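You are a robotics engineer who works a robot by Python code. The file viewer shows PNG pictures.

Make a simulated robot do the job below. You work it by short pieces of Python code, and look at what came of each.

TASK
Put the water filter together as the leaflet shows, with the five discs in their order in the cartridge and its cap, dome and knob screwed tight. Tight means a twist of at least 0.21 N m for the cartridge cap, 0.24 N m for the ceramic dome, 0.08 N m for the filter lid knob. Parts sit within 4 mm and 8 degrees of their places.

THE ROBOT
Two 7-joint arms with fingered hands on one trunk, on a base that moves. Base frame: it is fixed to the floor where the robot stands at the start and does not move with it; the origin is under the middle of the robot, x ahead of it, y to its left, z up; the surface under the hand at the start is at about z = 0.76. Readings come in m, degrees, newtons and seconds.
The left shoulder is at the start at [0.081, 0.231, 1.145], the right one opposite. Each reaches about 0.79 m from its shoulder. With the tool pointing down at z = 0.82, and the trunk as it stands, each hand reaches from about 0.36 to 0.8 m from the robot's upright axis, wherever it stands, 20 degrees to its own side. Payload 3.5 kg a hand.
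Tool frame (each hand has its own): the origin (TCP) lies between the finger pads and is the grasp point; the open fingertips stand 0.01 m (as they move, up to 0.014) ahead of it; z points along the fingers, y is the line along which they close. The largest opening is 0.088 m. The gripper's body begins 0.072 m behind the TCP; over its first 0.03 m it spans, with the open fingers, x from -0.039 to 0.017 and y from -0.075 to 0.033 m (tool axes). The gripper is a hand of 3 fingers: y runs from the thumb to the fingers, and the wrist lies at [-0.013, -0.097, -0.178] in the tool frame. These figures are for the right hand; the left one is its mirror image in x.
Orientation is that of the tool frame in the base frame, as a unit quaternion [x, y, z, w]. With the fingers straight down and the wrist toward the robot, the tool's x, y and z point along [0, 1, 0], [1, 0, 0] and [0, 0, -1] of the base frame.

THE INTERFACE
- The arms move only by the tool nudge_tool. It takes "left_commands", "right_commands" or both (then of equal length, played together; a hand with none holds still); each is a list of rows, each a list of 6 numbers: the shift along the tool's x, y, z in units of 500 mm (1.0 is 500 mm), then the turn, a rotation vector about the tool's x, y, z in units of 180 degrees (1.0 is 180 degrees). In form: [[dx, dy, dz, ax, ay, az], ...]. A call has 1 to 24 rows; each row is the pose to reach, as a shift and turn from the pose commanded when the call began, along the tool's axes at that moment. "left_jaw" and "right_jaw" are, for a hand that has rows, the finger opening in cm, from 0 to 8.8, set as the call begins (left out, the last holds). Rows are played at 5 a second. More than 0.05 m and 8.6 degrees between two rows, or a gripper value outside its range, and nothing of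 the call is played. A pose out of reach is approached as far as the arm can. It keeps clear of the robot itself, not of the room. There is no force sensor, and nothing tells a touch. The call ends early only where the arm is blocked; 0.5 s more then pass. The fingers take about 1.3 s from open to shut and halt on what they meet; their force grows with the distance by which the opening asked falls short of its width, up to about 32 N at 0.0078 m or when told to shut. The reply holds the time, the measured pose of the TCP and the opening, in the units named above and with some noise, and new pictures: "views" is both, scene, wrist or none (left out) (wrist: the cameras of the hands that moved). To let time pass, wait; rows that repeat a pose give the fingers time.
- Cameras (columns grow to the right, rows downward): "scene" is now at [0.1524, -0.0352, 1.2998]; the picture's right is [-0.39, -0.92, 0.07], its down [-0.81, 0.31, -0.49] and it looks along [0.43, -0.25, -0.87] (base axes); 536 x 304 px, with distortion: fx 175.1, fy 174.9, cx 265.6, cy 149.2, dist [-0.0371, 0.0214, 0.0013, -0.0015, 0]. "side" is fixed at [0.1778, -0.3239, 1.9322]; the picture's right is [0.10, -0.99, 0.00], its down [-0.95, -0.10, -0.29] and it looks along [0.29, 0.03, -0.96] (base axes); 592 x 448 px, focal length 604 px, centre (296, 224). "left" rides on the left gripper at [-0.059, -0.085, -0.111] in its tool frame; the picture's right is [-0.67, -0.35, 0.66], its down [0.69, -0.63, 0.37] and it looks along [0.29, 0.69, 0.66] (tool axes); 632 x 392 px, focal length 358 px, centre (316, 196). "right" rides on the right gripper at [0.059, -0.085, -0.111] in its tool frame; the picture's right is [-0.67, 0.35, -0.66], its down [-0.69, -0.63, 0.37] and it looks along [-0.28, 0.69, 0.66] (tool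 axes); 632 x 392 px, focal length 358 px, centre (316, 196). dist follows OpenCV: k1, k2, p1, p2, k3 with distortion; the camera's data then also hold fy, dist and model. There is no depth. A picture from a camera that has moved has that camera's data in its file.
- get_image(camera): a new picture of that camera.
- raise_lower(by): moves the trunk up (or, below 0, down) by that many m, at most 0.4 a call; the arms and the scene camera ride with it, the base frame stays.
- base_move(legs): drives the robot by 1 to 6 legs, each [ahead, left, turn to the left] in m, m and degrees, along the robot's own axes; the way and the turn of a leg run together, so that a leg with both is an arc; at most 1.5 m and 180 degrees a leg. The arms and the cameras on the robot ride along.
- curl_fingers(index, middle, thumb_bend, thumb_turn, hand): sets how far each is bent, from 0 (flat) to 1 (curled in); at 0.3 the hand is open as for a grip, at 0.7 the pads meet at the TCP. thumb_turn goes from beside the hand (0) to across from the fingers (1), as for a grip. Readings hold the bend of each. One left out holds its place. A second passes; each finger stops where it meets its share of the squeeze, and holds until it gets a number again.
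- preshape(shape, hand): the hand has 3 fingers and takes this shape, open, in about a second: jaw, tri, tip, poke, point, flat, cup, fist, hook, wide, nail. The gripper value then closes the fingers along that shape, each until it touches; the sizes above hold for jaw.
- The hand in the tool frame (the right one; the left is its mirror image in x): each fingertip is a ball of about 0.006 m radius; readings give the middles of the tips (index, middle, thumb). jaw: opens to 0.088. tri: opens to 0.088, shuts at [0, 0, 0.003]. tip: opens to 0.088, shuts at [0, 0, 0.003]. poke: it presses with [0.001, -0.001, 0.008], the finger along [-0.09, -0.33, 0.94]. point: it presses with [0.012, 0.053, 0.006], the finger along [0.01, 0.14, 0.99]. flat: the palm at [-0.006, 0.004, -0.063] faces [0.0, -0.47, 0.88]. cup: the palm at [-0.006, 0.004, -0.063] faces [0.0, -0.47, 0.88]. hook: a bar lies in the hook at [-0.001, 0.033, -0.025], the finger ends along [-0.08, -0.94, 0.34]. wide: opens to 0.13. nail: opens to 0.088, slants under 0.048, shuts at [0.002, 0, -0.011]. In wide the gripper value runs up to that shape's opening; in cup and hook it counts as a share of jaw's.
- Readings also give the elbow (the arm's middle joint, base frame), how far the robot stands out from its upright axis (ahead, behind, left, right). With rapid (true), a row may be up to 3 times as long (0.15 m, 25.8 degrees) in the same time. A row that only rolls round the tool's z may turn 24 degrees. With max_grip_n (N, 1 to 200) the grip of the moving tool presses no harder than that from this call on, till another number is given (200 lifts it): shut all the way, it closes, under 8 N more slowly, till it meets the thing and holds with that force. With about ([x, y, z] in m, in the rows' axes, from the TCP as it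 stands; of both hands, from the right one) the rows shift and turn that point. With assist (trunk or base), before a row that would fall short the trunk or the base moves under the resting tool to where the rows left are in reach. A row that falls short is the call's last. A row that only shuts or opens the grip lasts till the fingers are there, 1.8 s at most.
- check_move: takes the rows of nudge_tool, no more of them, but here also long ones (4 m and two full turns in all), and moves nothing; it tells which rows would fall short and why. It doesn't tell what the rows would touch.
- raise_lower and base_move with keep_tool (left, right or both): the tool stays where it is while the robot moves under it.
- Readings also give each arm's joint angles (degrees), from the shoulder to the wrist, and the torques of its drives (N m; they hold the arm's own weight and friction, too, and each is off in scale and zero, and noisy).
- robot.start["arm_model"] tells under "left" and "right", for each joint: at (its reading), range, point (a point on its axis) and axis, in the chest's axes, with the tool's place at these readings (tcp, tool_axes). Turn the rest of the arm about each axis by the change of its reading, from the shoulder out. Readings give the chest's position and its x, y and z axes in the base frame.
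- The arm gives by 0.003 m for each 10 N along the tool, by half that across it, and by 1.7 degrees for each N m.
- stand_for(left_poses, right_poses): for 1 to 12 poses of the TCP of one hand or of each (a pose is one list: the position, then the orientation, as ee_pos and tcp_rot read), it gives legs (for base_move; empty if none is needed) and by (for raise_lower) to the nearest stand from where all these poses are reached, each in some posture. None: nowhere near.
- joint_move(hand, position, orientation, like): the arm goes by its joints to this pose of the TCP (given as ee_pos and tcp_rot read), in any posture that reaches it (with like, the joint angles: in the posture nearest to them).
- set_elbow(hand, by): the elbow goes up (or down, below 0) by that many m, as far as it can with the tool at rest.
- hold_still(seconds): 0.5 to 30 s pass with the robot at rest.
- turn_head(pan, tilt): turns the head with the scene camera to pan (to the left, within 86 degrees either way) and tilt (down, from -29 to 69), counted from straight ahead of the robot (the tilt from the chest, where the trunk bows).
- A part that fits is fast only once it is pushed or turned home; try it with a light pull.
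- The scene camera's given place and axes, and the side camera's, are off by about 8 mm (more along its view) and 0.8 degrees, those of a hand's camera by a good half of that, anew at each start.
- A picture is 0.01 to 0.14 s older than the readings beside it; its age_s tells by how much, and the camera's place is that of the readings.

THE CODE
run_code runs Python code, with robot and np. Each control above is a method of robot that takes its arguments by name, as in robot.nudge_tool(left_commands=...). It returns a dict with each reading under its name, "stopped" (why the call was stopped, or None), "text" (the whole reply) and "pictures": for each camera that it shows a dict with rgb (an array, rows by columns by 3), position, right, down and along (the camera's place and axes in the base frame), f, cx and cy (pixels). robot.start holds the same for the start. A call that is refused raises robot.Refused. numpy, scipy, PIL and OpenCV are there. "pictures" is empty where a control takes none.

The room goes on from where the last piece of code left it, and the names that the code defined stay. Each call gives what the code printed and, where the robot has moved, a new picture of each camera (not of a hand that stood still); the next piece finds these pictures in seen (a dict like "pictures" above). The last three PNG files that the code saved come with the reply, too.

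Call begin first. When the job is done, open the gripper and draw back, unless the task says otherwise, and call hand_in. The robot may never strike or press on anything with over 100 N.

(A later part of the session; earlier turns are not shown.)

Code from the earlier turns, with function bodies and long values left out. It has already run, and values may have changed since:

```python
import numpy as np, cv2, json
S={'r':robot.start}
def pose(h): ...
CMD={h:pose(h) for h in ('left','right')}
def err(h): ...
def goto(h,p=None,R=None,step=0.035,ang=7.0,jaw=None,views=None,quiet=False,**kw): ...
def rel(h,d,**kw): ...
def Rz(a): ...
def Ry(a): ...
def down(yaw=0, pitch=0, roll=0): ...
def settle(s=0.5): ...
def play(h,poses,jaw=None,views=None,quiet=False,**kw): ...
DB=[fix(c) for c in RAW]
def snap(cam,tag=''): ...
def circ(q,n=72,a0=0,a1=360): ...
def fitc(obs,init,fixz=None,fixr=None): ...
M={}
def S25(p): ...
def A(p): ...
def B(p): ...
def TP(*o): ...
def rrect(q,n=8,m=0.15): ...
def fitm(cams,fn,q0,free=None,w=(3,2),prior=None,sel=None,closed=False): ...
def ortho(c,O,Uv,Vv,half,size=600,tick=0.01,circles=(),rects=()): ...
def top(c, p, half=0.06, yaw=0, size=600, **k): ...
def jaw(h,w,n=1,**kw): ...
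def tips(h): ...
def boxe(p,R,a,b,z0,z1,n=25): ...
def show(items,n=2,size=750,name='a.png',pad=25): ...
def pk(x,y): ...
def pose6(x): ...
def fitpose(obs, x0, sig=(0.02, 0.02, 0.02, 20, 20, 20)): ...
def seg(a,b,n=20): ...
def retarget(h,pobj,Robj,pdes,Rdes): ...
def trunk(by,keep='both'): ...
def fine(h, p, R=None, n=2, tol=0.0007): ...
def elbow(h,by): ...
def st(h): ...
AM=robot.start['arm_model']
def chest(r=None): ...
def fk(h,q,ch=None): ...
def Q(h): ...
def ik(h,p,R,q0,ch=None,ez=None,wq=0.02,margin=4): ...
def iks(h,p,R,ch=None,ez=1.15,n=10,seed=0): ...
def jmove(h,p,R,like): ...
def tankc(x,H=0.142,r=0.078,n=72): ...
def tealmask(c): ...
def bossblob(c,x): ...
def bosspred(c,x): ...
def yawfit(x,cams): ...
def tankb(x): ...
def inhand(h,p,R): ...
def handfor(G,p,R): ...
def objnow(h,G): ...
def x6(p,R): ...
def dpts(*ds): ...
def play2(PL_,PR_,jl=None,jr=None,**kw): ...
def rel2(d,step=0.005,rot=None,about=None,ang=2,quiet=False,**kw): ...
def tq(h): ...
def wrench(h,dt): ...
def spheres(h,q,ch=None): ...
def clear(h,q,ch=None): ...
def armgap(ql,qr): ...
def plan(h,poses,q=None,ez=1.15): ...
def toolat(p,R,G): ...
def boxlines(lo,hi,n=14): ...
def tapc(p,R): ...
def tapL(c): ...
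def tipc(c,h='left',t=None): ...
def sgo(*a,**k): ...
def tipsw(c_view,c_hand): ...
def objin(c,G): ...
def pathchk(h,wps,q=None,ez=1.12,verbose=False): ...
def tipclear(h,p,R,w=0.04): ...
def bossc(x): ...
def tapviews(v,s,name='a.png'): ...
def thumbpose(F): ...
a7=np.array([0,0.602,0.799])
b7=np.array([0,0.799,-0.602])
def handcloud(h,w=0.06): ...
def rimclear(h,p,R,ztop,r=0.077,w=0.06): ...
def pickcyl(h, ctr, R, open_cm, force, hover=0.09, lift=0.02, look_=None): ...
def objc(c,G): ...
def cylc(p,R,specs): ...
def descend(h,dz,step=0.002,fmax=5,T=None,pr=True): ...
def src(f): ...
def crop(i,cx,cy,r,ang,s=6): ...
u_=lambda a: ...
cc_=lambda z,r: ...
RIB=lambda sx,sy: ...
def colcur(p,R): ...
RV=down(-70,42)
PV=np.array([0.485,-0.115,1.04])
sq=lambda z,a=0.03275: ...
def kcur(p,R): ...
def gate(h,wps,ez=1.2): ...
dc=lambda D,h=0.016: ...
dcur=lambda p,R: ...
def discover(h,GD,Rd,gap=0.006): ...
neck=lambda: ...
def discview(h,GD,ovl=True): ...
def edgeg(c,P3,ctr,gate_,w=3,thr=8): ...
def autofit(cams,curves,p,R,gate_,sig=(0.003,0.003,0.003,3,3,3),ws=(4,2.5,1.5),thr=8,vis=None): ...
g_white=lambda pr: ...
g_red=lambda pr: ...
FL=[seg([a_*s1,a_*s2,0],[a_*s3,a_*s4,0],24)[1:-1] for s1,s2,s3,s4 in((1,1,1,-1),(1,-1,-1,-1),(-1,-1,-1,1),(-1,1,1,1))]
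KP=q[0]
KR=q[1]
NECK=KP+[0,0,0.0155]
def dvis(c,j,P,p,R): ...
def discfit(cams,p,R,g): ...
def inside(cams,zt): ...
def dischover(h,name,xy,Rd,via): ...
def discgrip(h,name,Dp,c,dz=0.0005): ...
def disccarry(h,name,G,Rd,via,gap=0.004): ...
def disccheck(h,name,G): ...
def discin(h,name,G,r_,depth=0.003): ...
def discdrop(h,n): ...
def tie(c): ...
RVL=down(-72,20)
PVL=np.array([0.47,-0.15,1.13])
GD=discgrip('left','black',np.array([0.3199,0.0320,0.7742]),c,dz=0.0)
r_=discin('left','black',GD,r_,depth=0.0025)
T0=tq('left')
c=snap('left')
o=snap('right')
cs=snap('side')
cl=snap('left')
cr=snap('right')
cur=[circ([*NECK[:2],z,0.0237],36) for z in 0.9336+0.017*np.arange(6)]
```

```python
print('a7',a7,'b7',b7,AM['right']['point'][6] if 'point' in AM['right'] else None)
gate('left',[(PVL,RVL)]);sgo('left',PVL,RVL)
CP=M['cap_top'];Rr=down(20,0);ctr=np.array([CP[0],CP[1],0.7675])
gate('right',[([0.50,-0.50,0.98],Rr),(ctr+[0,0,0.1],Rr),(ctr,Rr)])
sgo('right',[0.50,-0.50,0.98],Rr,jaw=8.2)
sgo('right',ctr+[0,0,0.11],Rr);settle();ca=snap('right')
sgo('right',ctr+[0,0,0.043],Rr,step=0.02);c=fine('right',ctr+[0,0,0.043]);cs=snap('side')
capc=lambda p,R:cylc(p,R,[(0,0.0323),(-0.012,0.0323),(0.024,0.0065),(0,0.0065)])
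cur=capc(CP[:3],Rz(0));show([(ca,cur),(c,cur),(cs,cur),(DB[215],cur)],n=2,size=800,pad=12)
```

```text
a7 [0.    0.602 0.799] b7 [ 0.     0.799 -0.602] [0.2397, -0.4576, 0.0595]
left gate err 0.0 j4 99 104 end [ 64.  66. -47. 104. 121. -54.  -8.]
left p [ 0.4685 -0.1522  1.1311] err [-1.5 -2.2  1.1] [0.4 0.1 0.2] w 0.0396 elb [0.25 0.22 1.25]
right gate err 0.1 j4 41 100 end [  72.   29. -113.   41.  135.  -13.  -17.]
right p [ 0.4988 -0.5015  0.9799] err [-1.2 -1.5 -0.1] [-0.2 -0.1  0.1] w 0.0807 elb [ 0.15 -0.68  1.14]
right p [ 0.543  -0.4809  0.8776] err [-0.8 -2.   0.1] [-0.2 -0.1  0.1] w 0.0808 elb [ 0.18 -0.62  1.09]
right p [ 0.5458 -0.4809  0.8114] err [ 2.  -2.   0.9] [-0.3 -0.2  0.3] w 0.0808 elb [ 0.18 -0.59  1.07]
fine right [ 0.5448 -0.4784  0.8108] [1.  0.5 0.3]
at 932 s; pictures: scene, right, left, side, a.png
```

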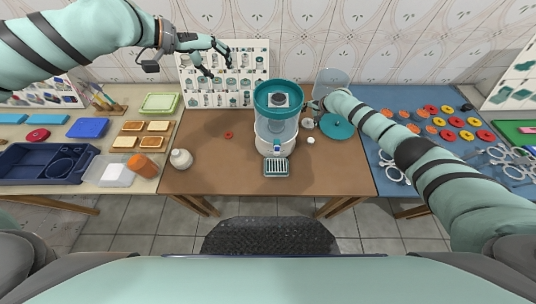

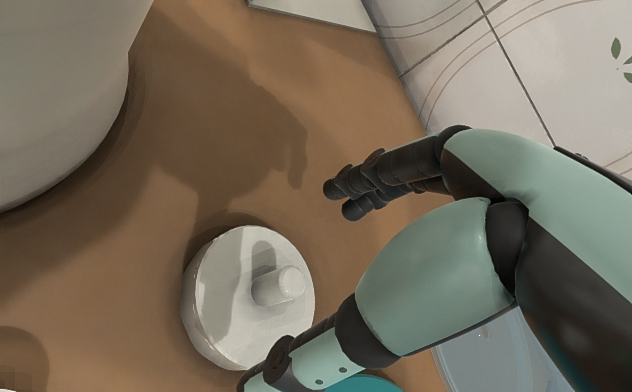

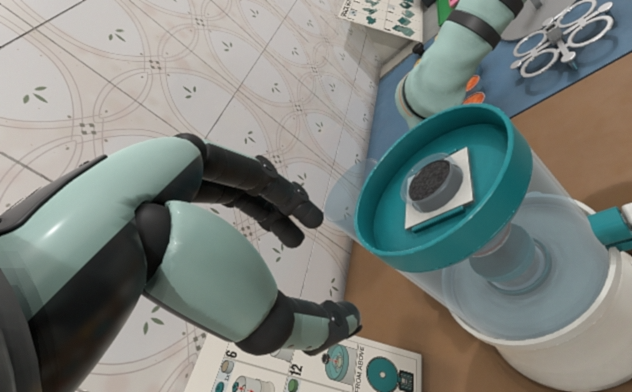

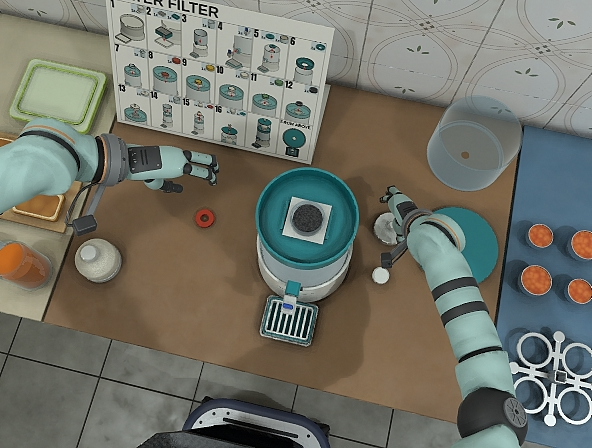

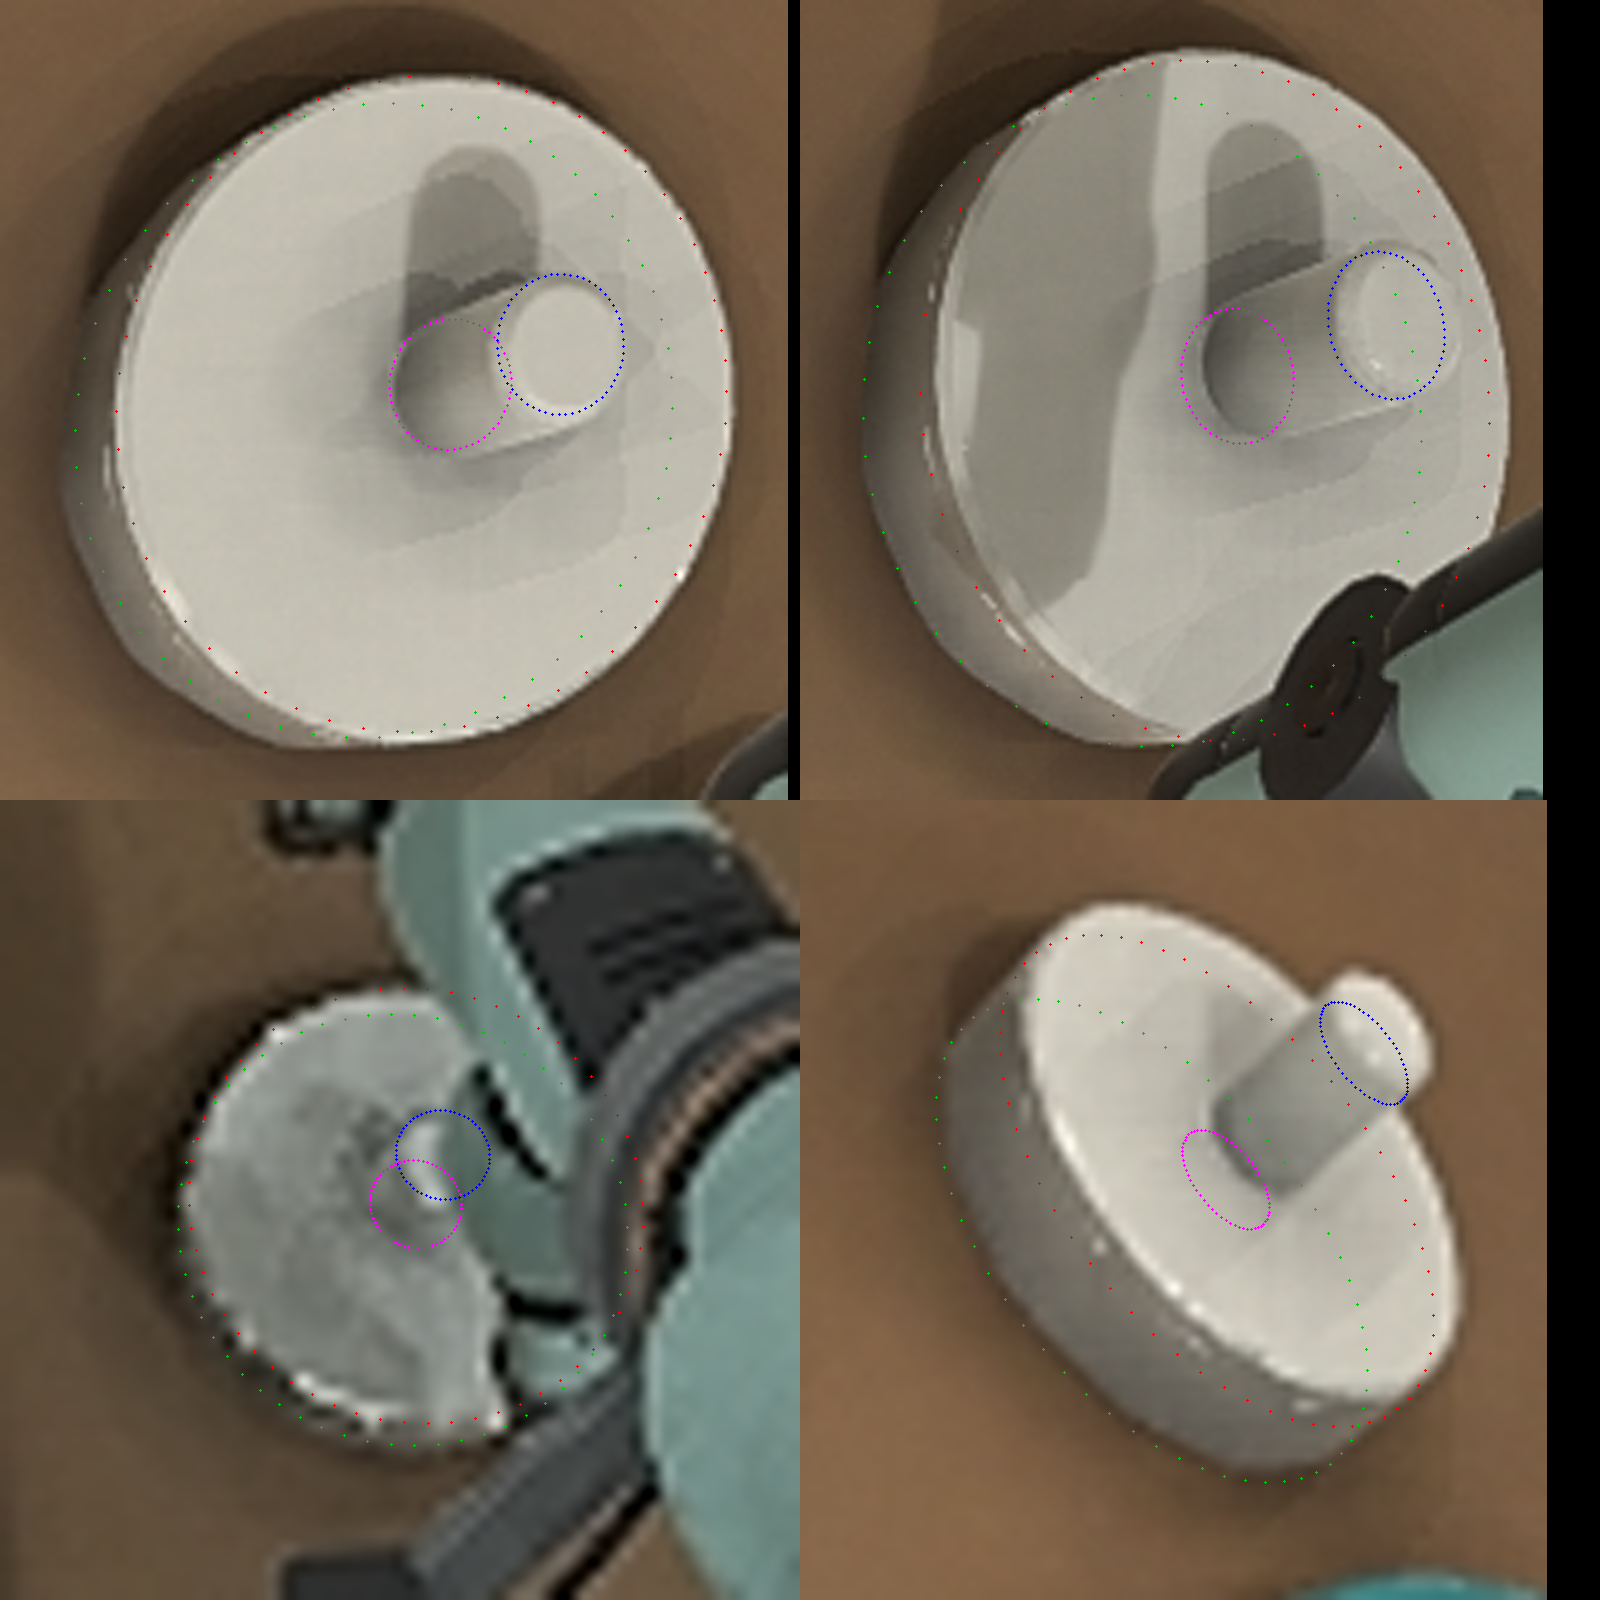

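```python
q1=fitc(dpts((115,420),(200,190),(430,75),(640,160),(735,400),(660,620),(400,745),(180,630),(935,380),(1010,140),(1200,47),(1420,160),(1510,420),(1000,620),(1022,1010),(1110,903),(1290,990),(1460,1280),(1370,1400),(1170,1300),(1060,1150),(178,1200),(280,1025),(330,1405)),np.array([0.544,-0.479,0.774,0.0323]));print(q1)
q2=fitc(dpts((60,440),(90,310),(130,650),(280,745),(863,420),(885,270),(940,640),(1100,740),(937,1090),(1000,1300),(1130,1425),(1270,1470)),np.array([0.544,-0.479,0.759,0.0323]));print(q2)
CP=q1[0];CP[2]=0.7745
d=np.r_[CP[:2],0.772]-c['tool'][0];print(d)
rel('right',[d[0],d[1],0],quiet=True);rel('right',[0,0,d[2]],step=0.008);settle()
jaw('right',7.2,n=2);jaw('right',0,max_grip_n=15);settle();st('right')
ca=snap('right');pc,Rc=ca['tool'];print(ca['tips'],pc)
GP=(Rc.inv().apply(CP[:3]-pc),Rc.inv()*Rz(0));print(GP[0])
rel('right',[0,0,0.03],step=0.008);settle();c=snap('right')
capc=lambda p,R:cylc(p,R,[(0,0.0322),(-0.0155,0.0325),(0.024,0.0065),(0,0.0065)])
show([(ca,capc(CP[:3],Rz(0))),(c,capc(*objc(c,GP)))],n=2,size=800,pad=15)
```

```text
(array([ 0.5412, -0.4788,  0.777 ,  0.0321]), 0.457219487589442)
(array([ 0.542 , -0.4784,  0.7602,  0.0318]), 0.9589454502596735)
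[-0.0036 -0.0004 -0.0388]
right p [ 0.5404 -0.4788  0.7708] err [-0.6 -2.6  0.1] [-0.3 -0.1  0.4] w 0.0808 elb [ 0.19 -0.57  1.05]
right p [ 0.5406 -0.4786  0.7712] err [-0.4 -2.4  0.5] [-0.3 -0.1  0.2] w 0.0635 elb [ 0.19 -0.57  1.05]
[[0.0074, 0.0378, 0.0065], [-0.0072, 0.0347, 0.0033], [0.0, -0.0341, 0.0034]] [ 0.5403 -0.4781  0.772 ]
[-0.0009  0.0006 -0.0025]
right p [ 0.5402 -0.4793  0.8014] err [-0.8 -3.1  0.7] [-0.4 -0.2  0.4] w 0.0635 elb [ 0.18 -0.59  1.06]
at 939 s; pictures: scene, right, side, a.png
```

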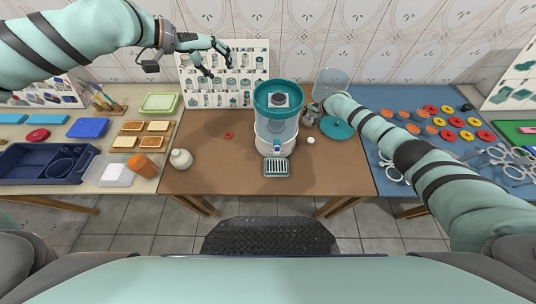

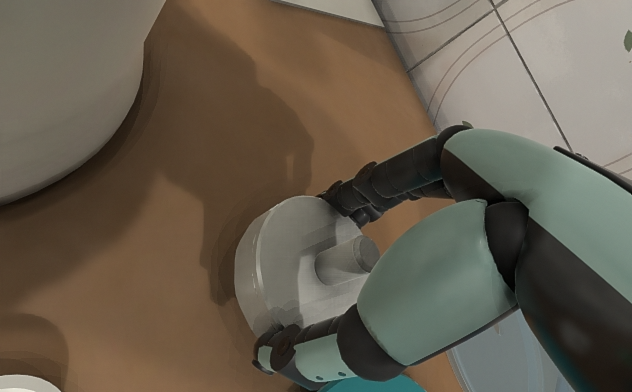

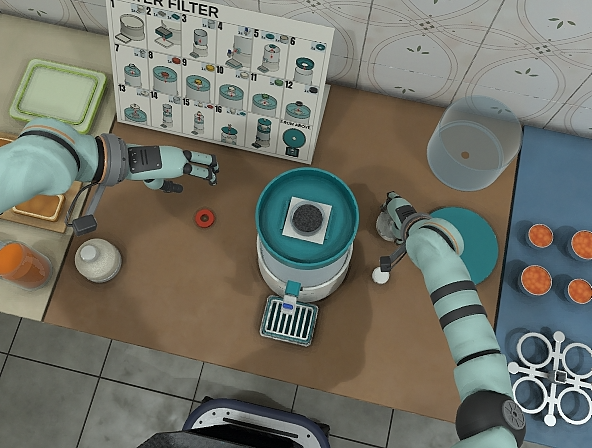

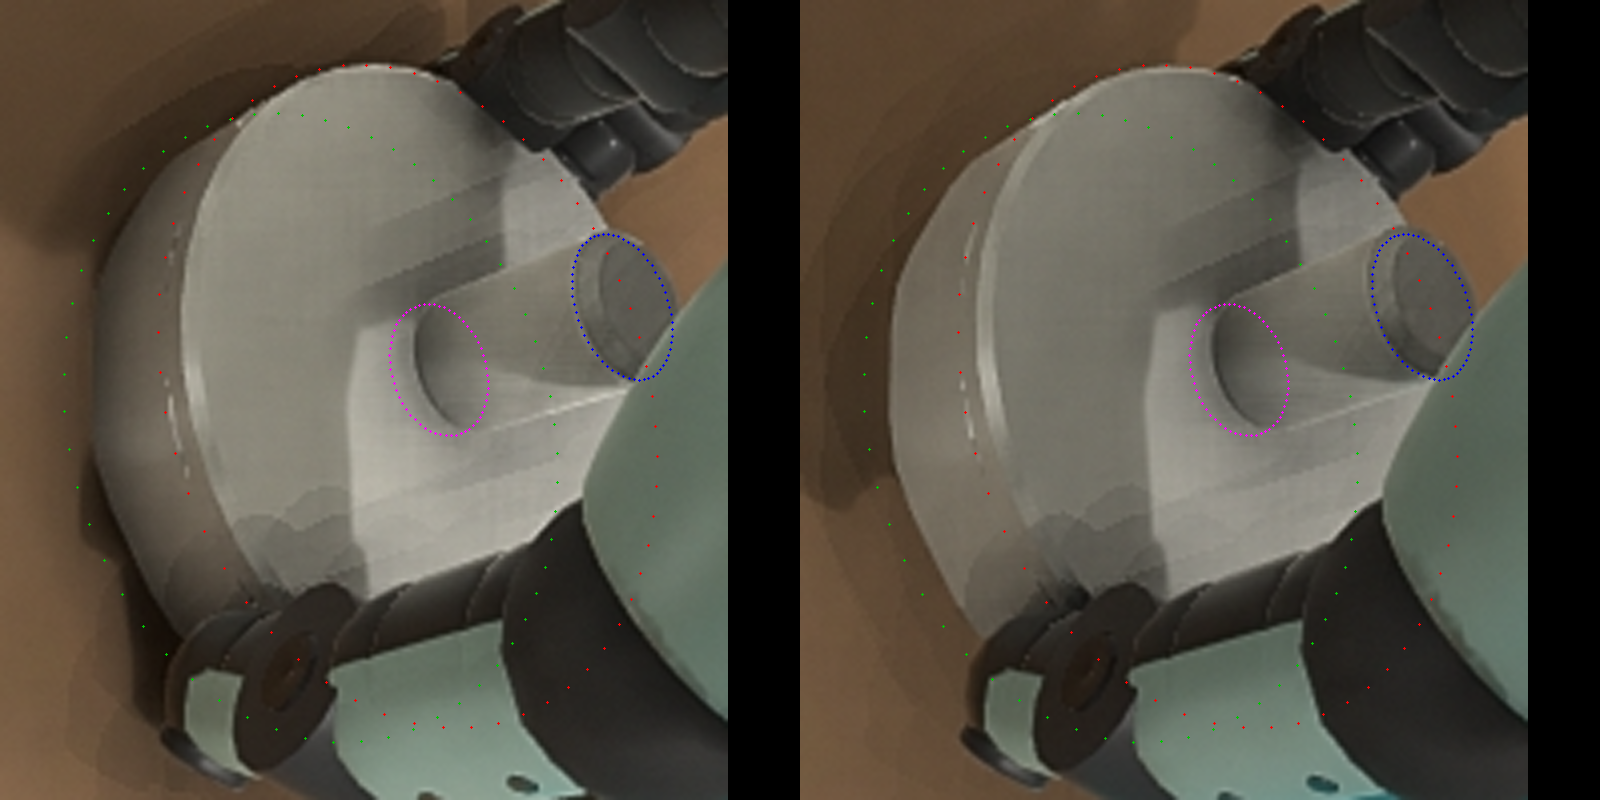

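```python
CAP=dict(top=cc_(0,0.0315),bot=cc_(-0.017,0.0318),st=cc_(0.0215,0.0065),sb=cc_(0,0.0065))
obs=[(CAP['top'],[(985,330),(1005,185),(1060,105),(1175,65),(1010,480),(1050,570),(1360,160),(1405,225)]),(CAP['bot'],[(890,400),(897,290),(925,215),(965,165),(915,520),(970,620)]),(CAP['sb'],[(1213,350),(1225,395),(1222,315)]),(CAP['st'],[(1370,290),(1400,228),(1460,275),(1395,360)])]
x,res=fitpose(obs,x6(objc(c,GP)[0]+[0,0,0.002],Rz(0)),sig=(.005,.005,.005,3,3,.1));print(x,res)
pc,Rc=c['tool'];p,R=pose6(x);GP=(Rc.inv().apply(p-pc),Rc.inv()*R);print(GP[0])
capc=lambda p,R:[p+R.apply(v[::6]) for v in CAP.values()]
show([(c,capc(p,R))],n=1,size=800,pad=15)
T=NECK+[0,0,0.005]
q=pathchk('right',[(CMD['right'][0]+[0,0,0.1],Rr),([0.5,-0.47,1.08],down(40,0)),(T+[0,0,0.05],down(80,0)),(T,down(80,0))],ez=1.2)
for y in range(100,-100,-20):
    q,e,el=ik('right',T,down(y,0),q,ez=1.2);print(y,round(e,1),q.round(0),el.round(2))
```

```text
[ 0.5424 -0.4797  0.8055 -1.0531 -0.8157 -0.0001] [ 0.2 -1.1 -1.2  0.3 -1.1 -2.4  0.8  1.5  1.3  0.5 -0.3 -0.6  1.   0.5  1.   0.4  1.2  0.4 -0.5 -0.6 -1.5]
[-0.0017  0.0019 -0.004 ]
right max err 0.0 j4 61 86 min clear (0.032, 'filter', 14) end [ 77.  39. -62.  77. 125. -75. -19.]
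100 0.0 [ 80.  33. -62.  64. 139. -91. -38.] [ 0.25 -0.56  1.2 ]
80 0.0 [ 78.  40. -64.  77. 125. -74. -20.] [ 0.24 -0.59  1.2 ]
60 0.0 [ 77.  44. -65.  88. 107. -65.   8.] [ 0.23 -0.61  1.2 ]
40 0.0 [ 77.  44. -65.  96.  88. -67.  41.] [ 0.23 -0.61  1.2 ]
20 0.0 [ 77.  42. -66. 100.  78. -79.  73.] [ 0.23 -0.6   1.2 ]
0 0.0 [ 79.  38. -68. 100.  77. -95. 101.] [ 0.25 -0.58  1.2 ]
-20 0.0 [  81.   33.  -69.   97.   83. -113.  128.] [ 0.26 -0.55  1.2 ]
-40 0.0 [  84.   27.  -70.   90.   95. -130.  154.] [ 0.27 -0.52  1.2 ]
-60 0.2 [ 104.   23.  -96.   79.  115. -115.  168.] [ 0.27 -0.47  1.29]
-80 0.1 [ 120.   11. -124.   66.  143.  -99.  168.] [ 0.25 -0.39  1.34]
at 939 s; pictures: a.png
```

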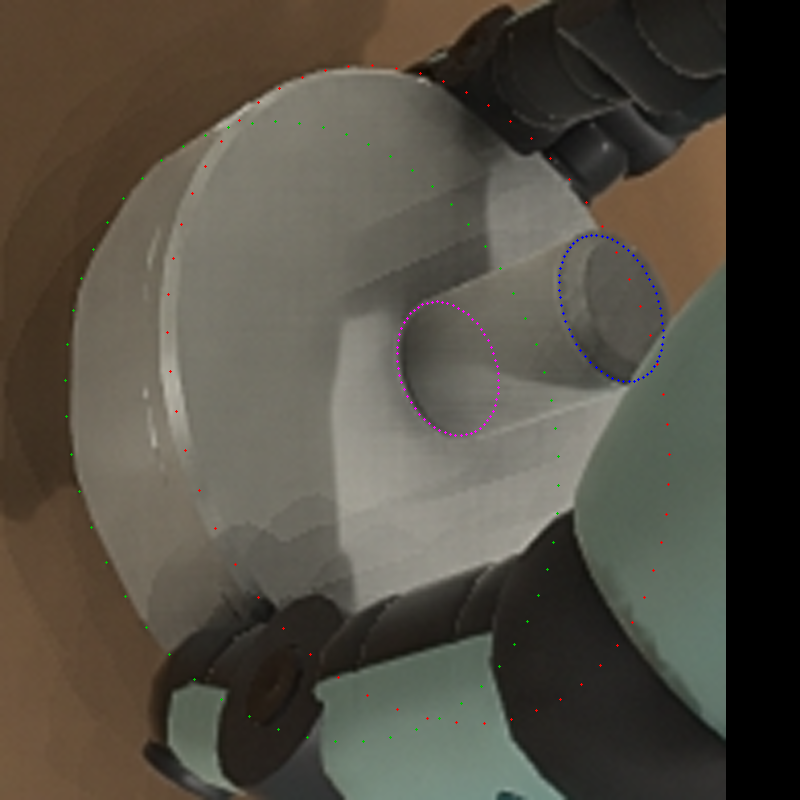

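```python
sgo('right',CMD['right'][0]+[0,0,0.1],Rr);sgo('right',[0.5,-0.47,1.08],down(40,0))
R85=down(85,0);ph=NECK+[0,0,0.017+0.005]-R85.apply(GP[0])
sgo('right',ph+[0,0,0.04],R85,step=0.025);sgo('right',ph,R85,step=0.012);c=fine('right',ph)
o=snap('left');cs=snap('side');TT=[tie(k) for k in (c,o,cs)];p,R=objc(c,GP);print(x6(p,R))
cur=capc(p,R)+neck()[:1]
show([(k,cur) for k in TT],n=2,size=900,pad=12)
```

```text
right p [ 0.5402 -0.4771  0.9037] err [-0.8 -0.9  3. ] [-0.3 -0.2  0.2] w 0.063 elb [ 0.18 -0.63  1.09]
right p [ 0.5008 -0.4707  1.0816] err [ 0.8 -0.7  1.6] [-0.4 -0.1  0.1] w 0.063 elb [ 0.19 -0.67  1.18]
right p [ 0.4662 -0.3151  1.0806] err [-0.2 -0.7 -1.5] [-0.3  0.  -0.2] w 0.0624 elb [ 0.25 -0.57  1.18]
right p [ 0.4651 -0.3164  1.041 ] err [-1.3 -2.  -1.1] [-0.2  0.1 -0.2] w 0.0624 elb [ 0.24 -0.57  1.15]
fine right [ 0.466  -0.3142  1.0412] [-0.4  0.1 -0.9]
right tie [-1.8 -0.3 -0.9] ([3, 20, 22, 3], 0.12)
left tie [-2.6  1.7  0.5] ([10, 5, 22, 22], 0.16)
side tie [-0.5 -0.1 -0. ] ([16, 22, 11], 0.19)
[ 0.4679 -0.3125  1.0452 -0.8268 -0.4982 64.6775]
at 949 s; pictures: scene, right, side, a.png
```

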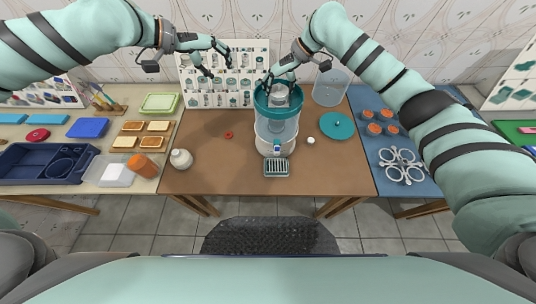

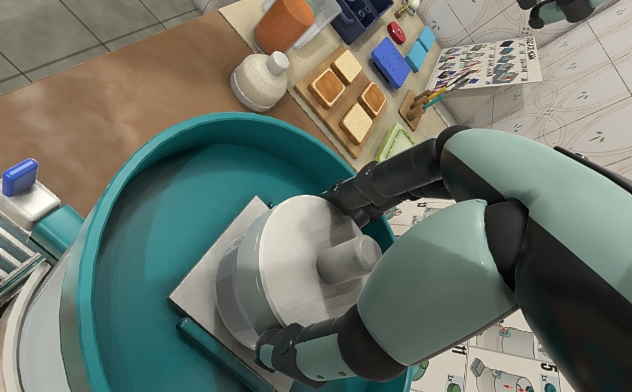

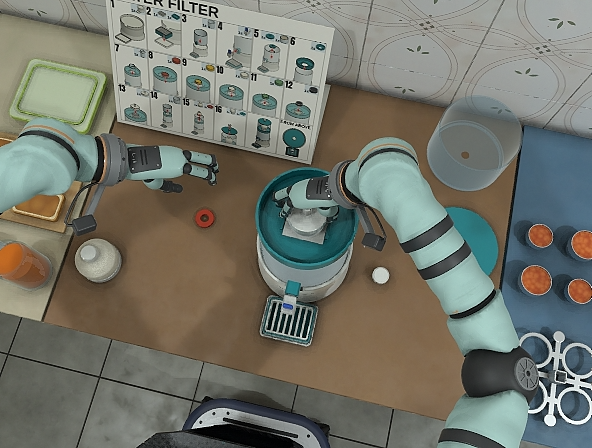

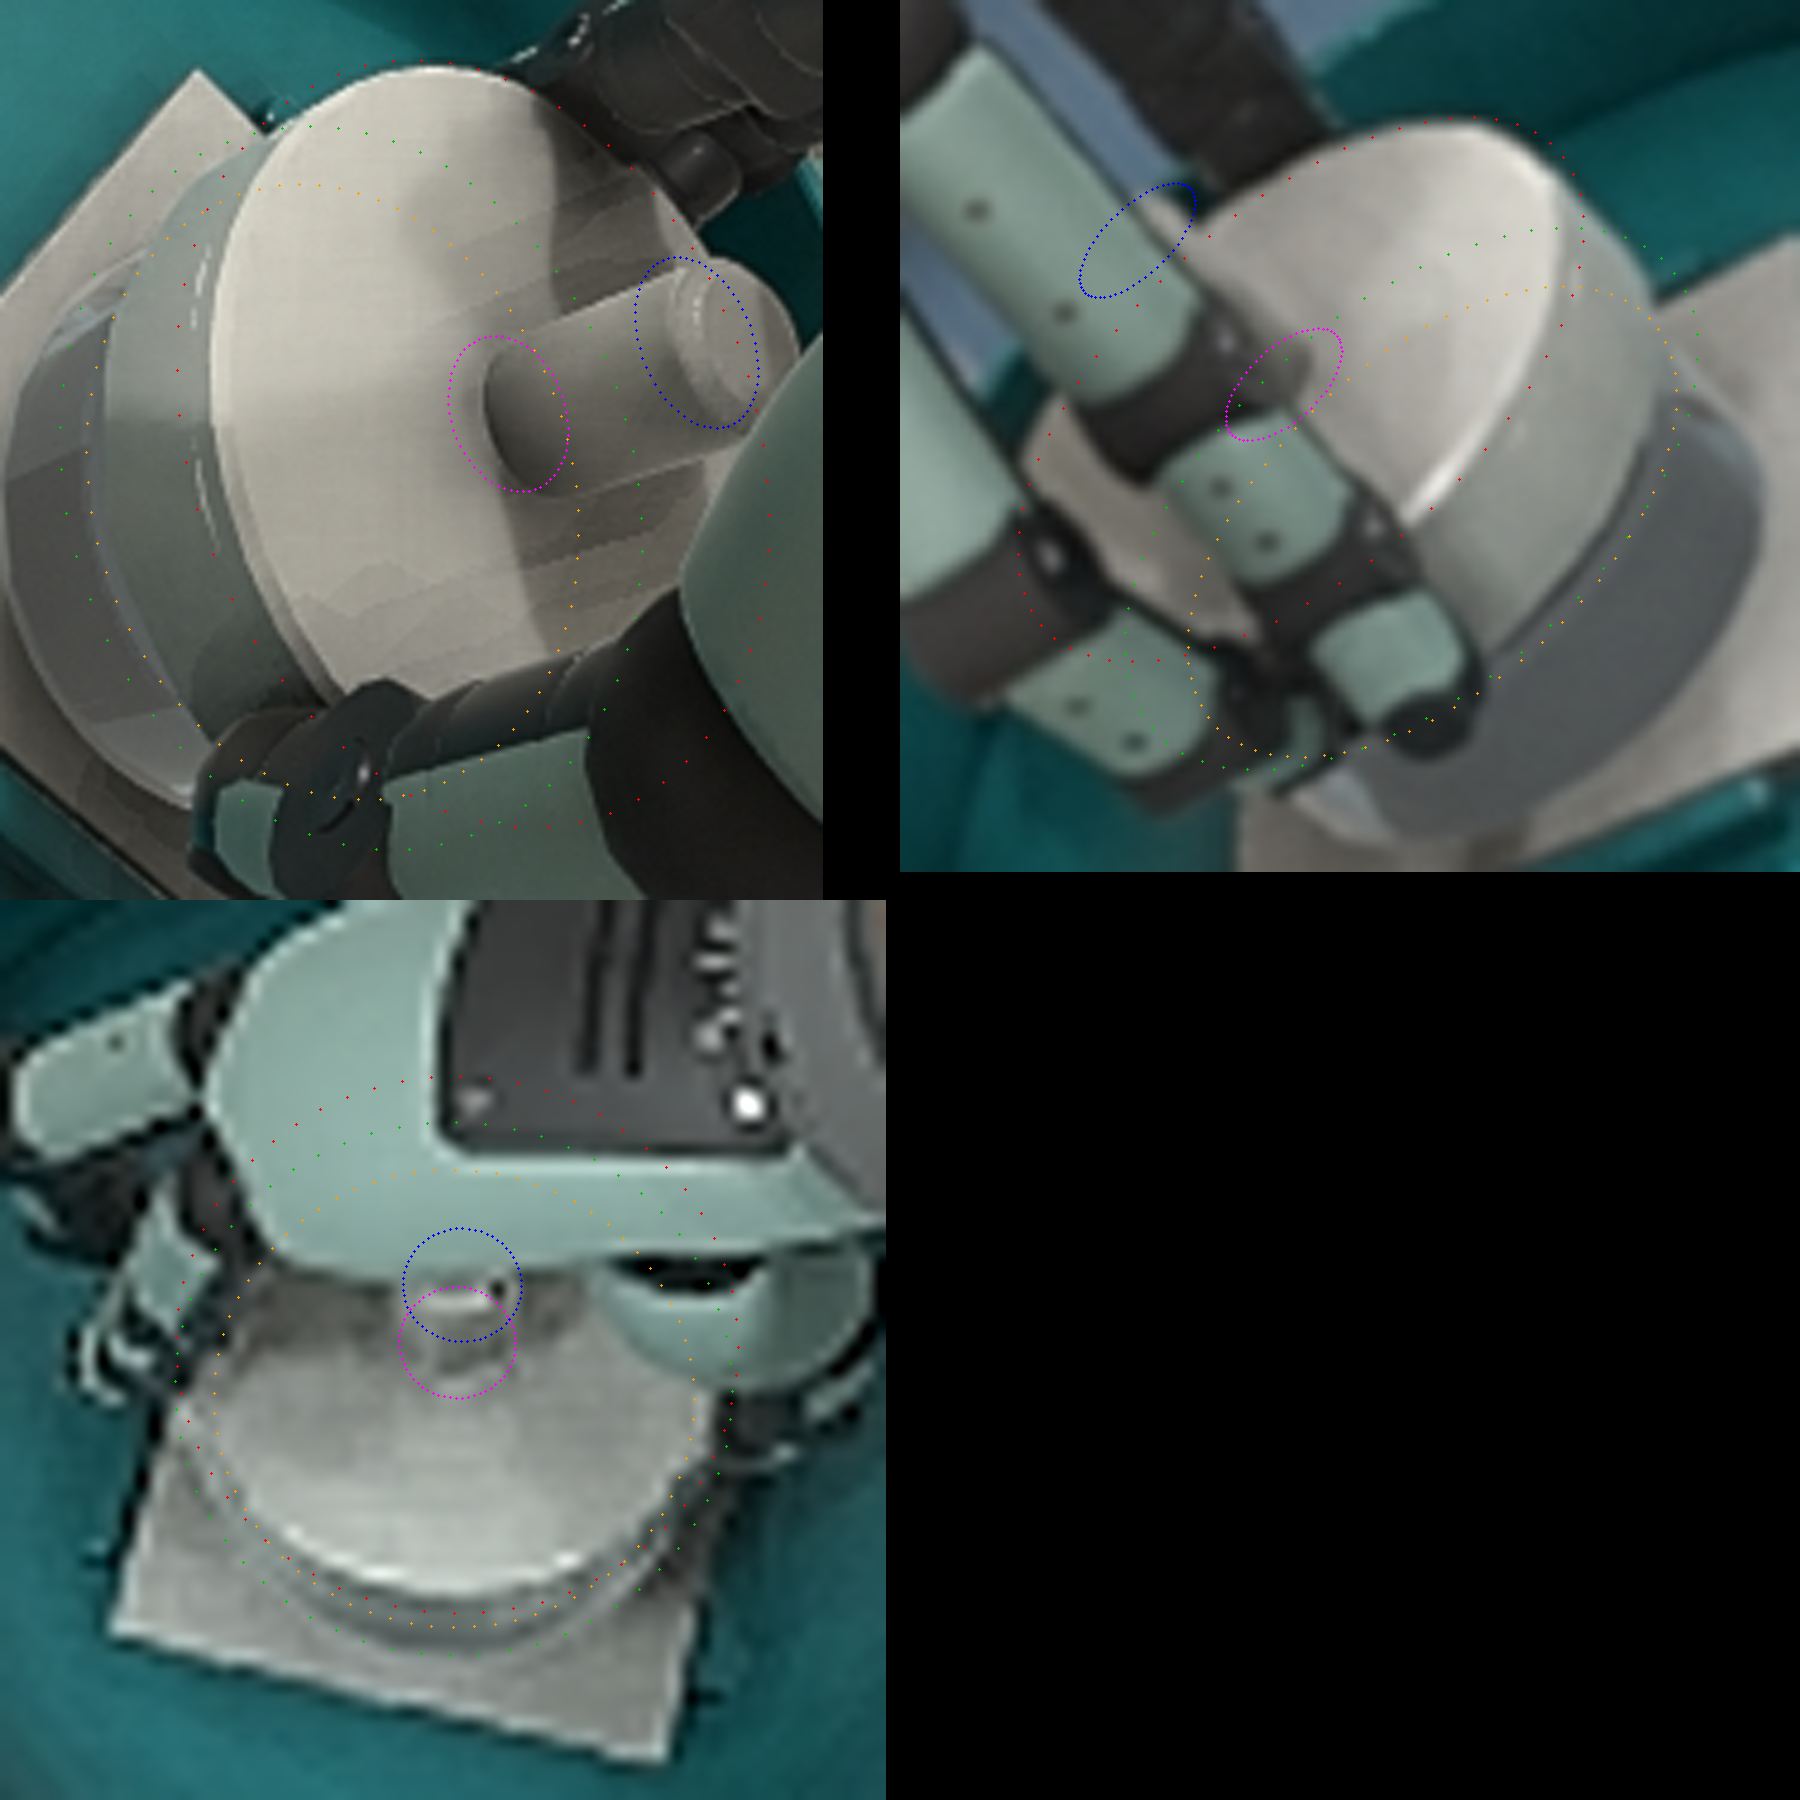

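```python
obs=[(CAP['top'],[(210,360),(235,210),(300,112),(440,66),(225,520),(275,630),(335,700),(700,245),(1470,122),(1380,135),(1290,172),(1555,185),(1555,300),(1500,425),(1410,525),(450,1596),(330,1568),(240,1500),(590,1562),(680,1485)]),
(CAP['bot'],[(105,400),(112,310),(150,240),(200,180),(115,540),(165,660),(1655,310),(1650,420),(1610,520),(1540,610),(450,1647),(340,1625),(570,1620)]),
(CAP['sb'],[(485,400),(505,460),(495,355),(1312,365)]),(CAP['st'],[(667,320),(710,257),(780,305),(700,410)])]
x,res=fitpose(obs,x6(p,R),sig=(.005,.005,.005,3,3,.1));print(x,res)
p,R=pose6(x);b=p+R.apply([0,0,-0.017]);print('bottom off',(b-NECK)*1000,'tilt',np.degrees(R.apply([0,0,1])[:2]))
cur=capc(p,R)+neck()[:1]
show([(k,cur) for k in TT],n=3,size=640,pad=12)
```

```text
[ 0.4699 -0.3117  1.0469 -2.1965 -1.1912 64.6778] [ 0.2 -0.6 -1.2  0.5 -1.9 -1.5  0.3  3.6 -0.8 -0.   0.2 -0.6 -0.7 -1.4 -1.2 -0.2 -0.1 -0.  -0.2 -0.1  1.8 -0.6  0.2 -0.4  1.6  2.2  0.4  1.2  0.5  0.4 -1.1
 -1.  -1.   0.9  0.6  0.4  0.2  0.3  0.5 -1.3 -1.6]
bottom off [2.3273 0.9358 5.7936] tilt [-2.494  -0.1366]
at 949 s; pictures: a.png
```

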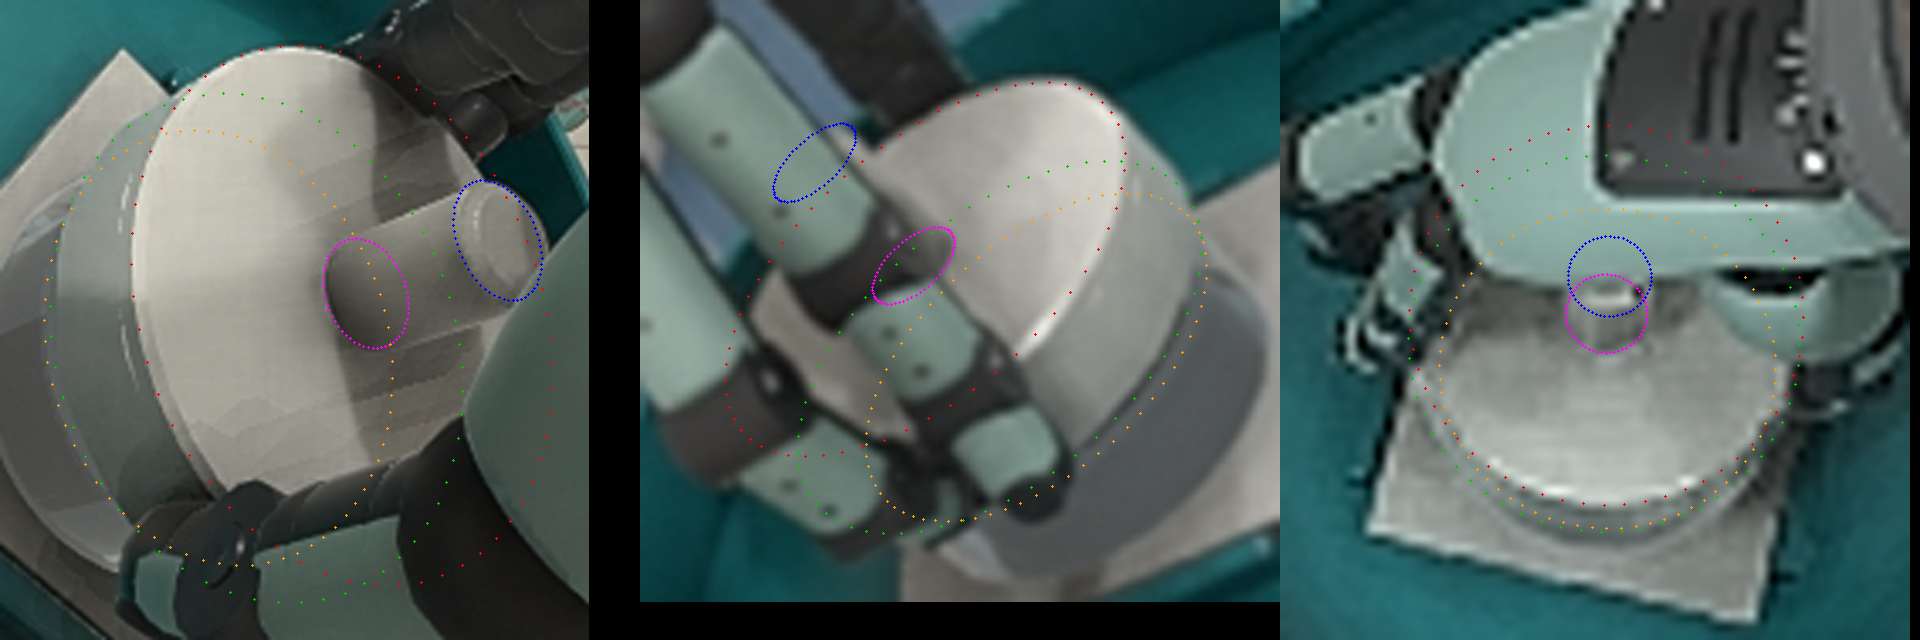

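```python
Rdes=Ry(1.7)*R
pn,Rn=retarget('right',b,R,NECK+[0,0,0.003],Rdes)
goto('right',pn,Rn,step=0.003,ang=2);settle()
T0=tq('right');print(descend('right',0.016,0.0015,4,T0));settle()
c=snap('right');o=snap('left');cs=snap('side');TT=[tie(k) for k in (c,o,cs)];p,R=objc(c,GP);print(x6(p,R))
cur=capc(np.r_[NECK[:2],p[2]+0.0017],Rz(0))
show([(k,cur) for k in TT],n=3,size=640,pad=12)
```

```text
right p [ 0.4671 -0.3135  1.0381] err [ 0.6 -0.2 -1.8] [-0.2 -0.1 -0. ] w 0.0624 elb [ 0.24 -0.57  1.15]
1.0384 [ 0.1 -2.4 -1.5] [0.6 0.6 0.7]
1.0369 [-0.9 -2.6 -0.3] [-0.5 -0.4  0.7]
1.0354 [-0.8 -1.5 -1. ] [-0.1  0.2  0.8]
1.0339 [-0.7 -1.7 -1.1] [1.4 1.2 0.6]
1.0324 [-1.  -3.  -0.1] [-0.  -0.4  0.8]
1.0309 [-1.6 -1.2 -0.2] [-0.   0.2  1.6]
1.0294 [-1.6 -1.4  0.9] [-0.2  0.   3.3]
1.0279 [-0.8 -1.8  1.6] [1.  0.1 6. ]
True
right tie [-0.7 -0.  -1. ] ([1, 13, 22, 3], 0.13)
left tie [-2.4  0.3  0.8] ([9, 8, 22, 22], 0.22)
side tie [-0.6 -0.2 -0. ] ([6, 11, 22, 8], 0.18)
[ 0.4677 -0.313   1.0333  0.5944 -0.083  64.4825]
at 955 s; pictures: scene, right, side, a.png
```

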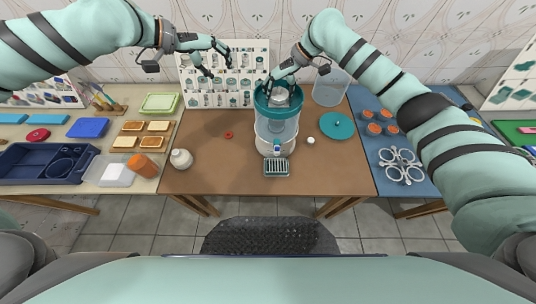

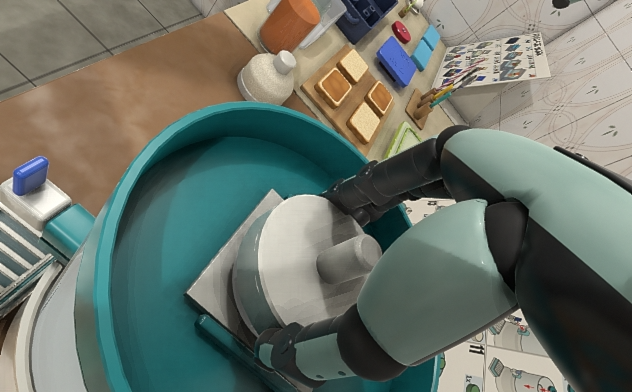

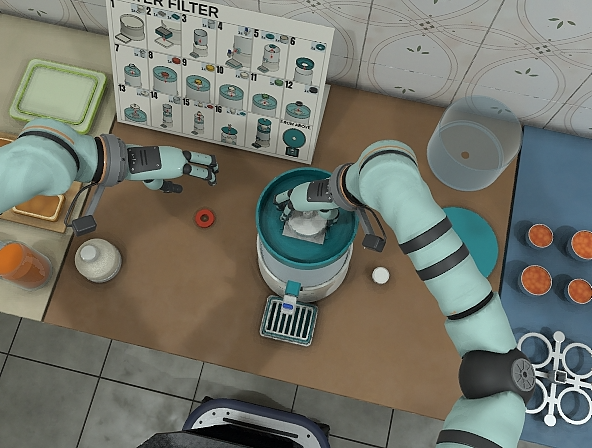

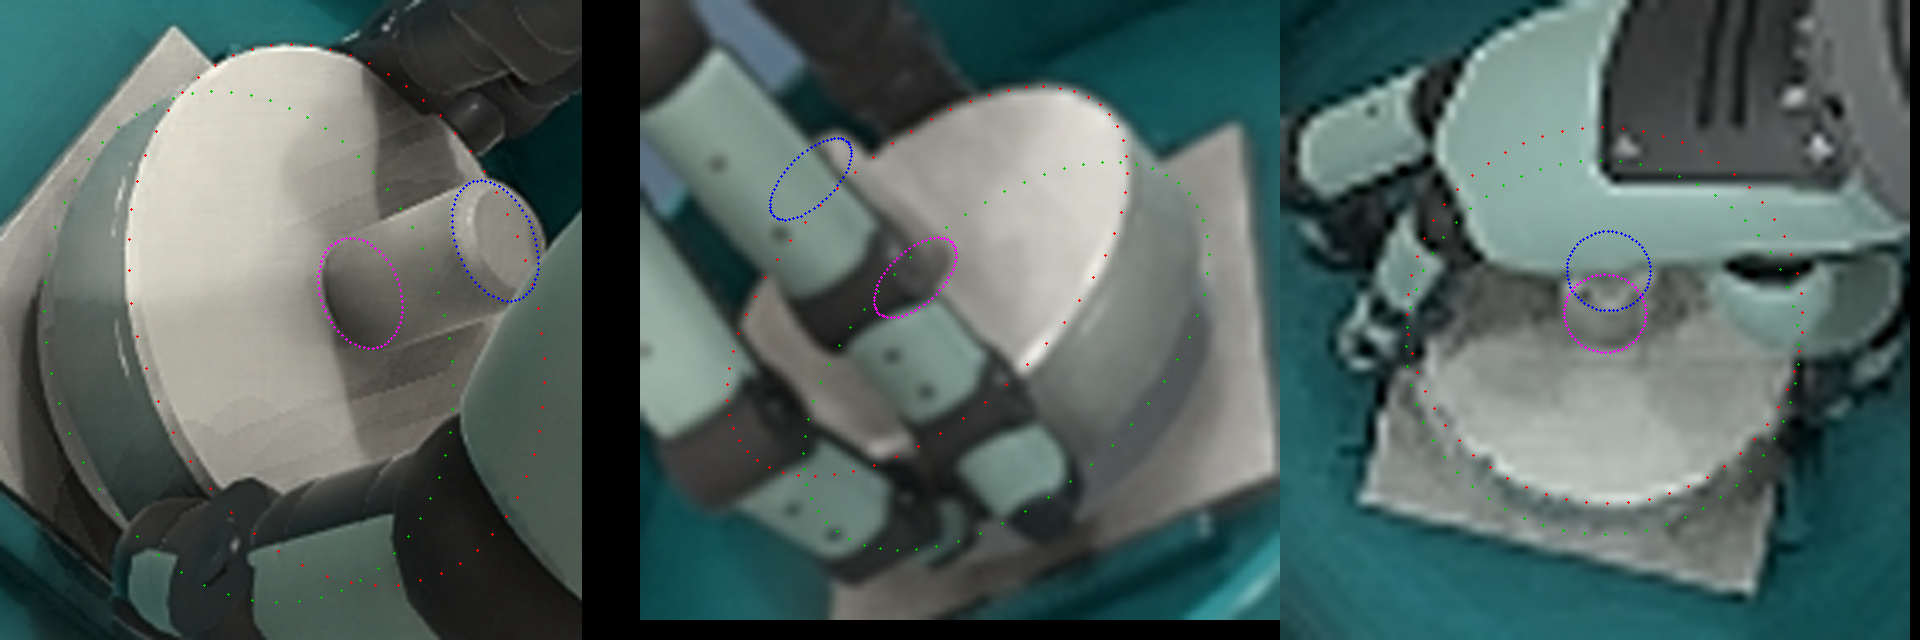

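```python
def flangeyaw(c):
    q=autofit([c],FL,KP,KR,g_white,sig=(.002,.002,.001,.01,.01,6),ws=(8,4,2.5,1.5));return q[2][5],(q[2][:2]*1000).round(1)
def hyaw(h):
    y=CMD[h][1].apply([0,1,0]);return np.degrees(np.arctan2(y[1],y[0]))
def turn(h,G,deg,dz=0,ang=5):
    p,R=CMD[h];a=p+R.apply(G[0]);a[2]=p[2];n=max(1,int(np.ceil(abs(deg)/ang)))
    r=play(h,[(a+Rz(deg*i/n).apply(p-a)+[0,0,dz*i/n],Rz(deg*i/n)*R) for i in range(1,n+1)])
    if r['bad']: raise RuntimeError('turn stopped')
LOG=[]
def log(h,T0,cam=None):
    t=tq(h);w=wrench(h,t-T0);e=err(h);s=''
    if cam: s=flangeyaw(snap(cam))
    LOG.append((hyaw(h),t));print(round(hyaw(h),1),'z',round(pose(h)[0][2],4),'e',e[0].round(1),round(e[1][2],1),'F',w[:3].round(1),'Mz',round(w[5],2),'t5-7',t[4:].round(2),'w',S['r'][h+'_grip_width'],s)
rel('right',[0,0,0.0005],quiet=True);log('right',T0,'left')
for i in range(5):
    turn('right',GP,-10,-0.0001);log('right',T0,'left')
```

```text
85.0 z 1.0294 e [-0.6 -1.7  1. ] -0.0 F [0.5 0.4 6.2] Mz -0.02 t5-7 [-0.17 -0.29  0.06] w 0.0624 (np.float64(-1.7183800739018464), array([-2.6,  0.6]))
75.0 z 1.0299 e [-0.3 -1.   1.6] 0.4 F [0.6 0.8 7.1] Mz 0.16 t5-7 [-0.28 -0.31  0.1 ] w 0.0624 (np.float64(-2.2611126853806702), array([-2.5,  0.6]))
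65.0 z 1.03 e [-0.2 -1.1  1.8] 0.0 F [0.9 2.3 4.6] Mz 0.19 t5-7 [-0.09 -0.1   0.11] w 0.0624 (np.float64(-2.299274721697394), array([-2.3,  1.5]))
55.0 z 1.0299 e [-1.8 -2.2  1.8] 0.2 F [1.1 2.7 6.3] Mz 0.02 t5-7 [ 0.08 -0.48  0.04] w 0.0624 (np.float64(-2.271622681123815), array([-2.3,  1.9]))
45.0 z 1.0282 e [-1.2 -1.5  0.2] 0.2 F [-0.5  0.5  5.6] Mz 0.13 t5-7 [0.09 0.13 0.13] w 0.0624 (np.float64(-2.185206195205298), array([-2.6,  1.9]))
35.0 z 1.0281 e [-1.  -1.8  0.2] 0.3 F [-1.4  2.1  6.2] Mz -0.06 t5-7 [ 0.03 -0.02  0.03] w 0.0624 (np.float64(-1.824106408491242), array([-1.8, -0. ]))
at 959 s; pictures: scene, right, side
```

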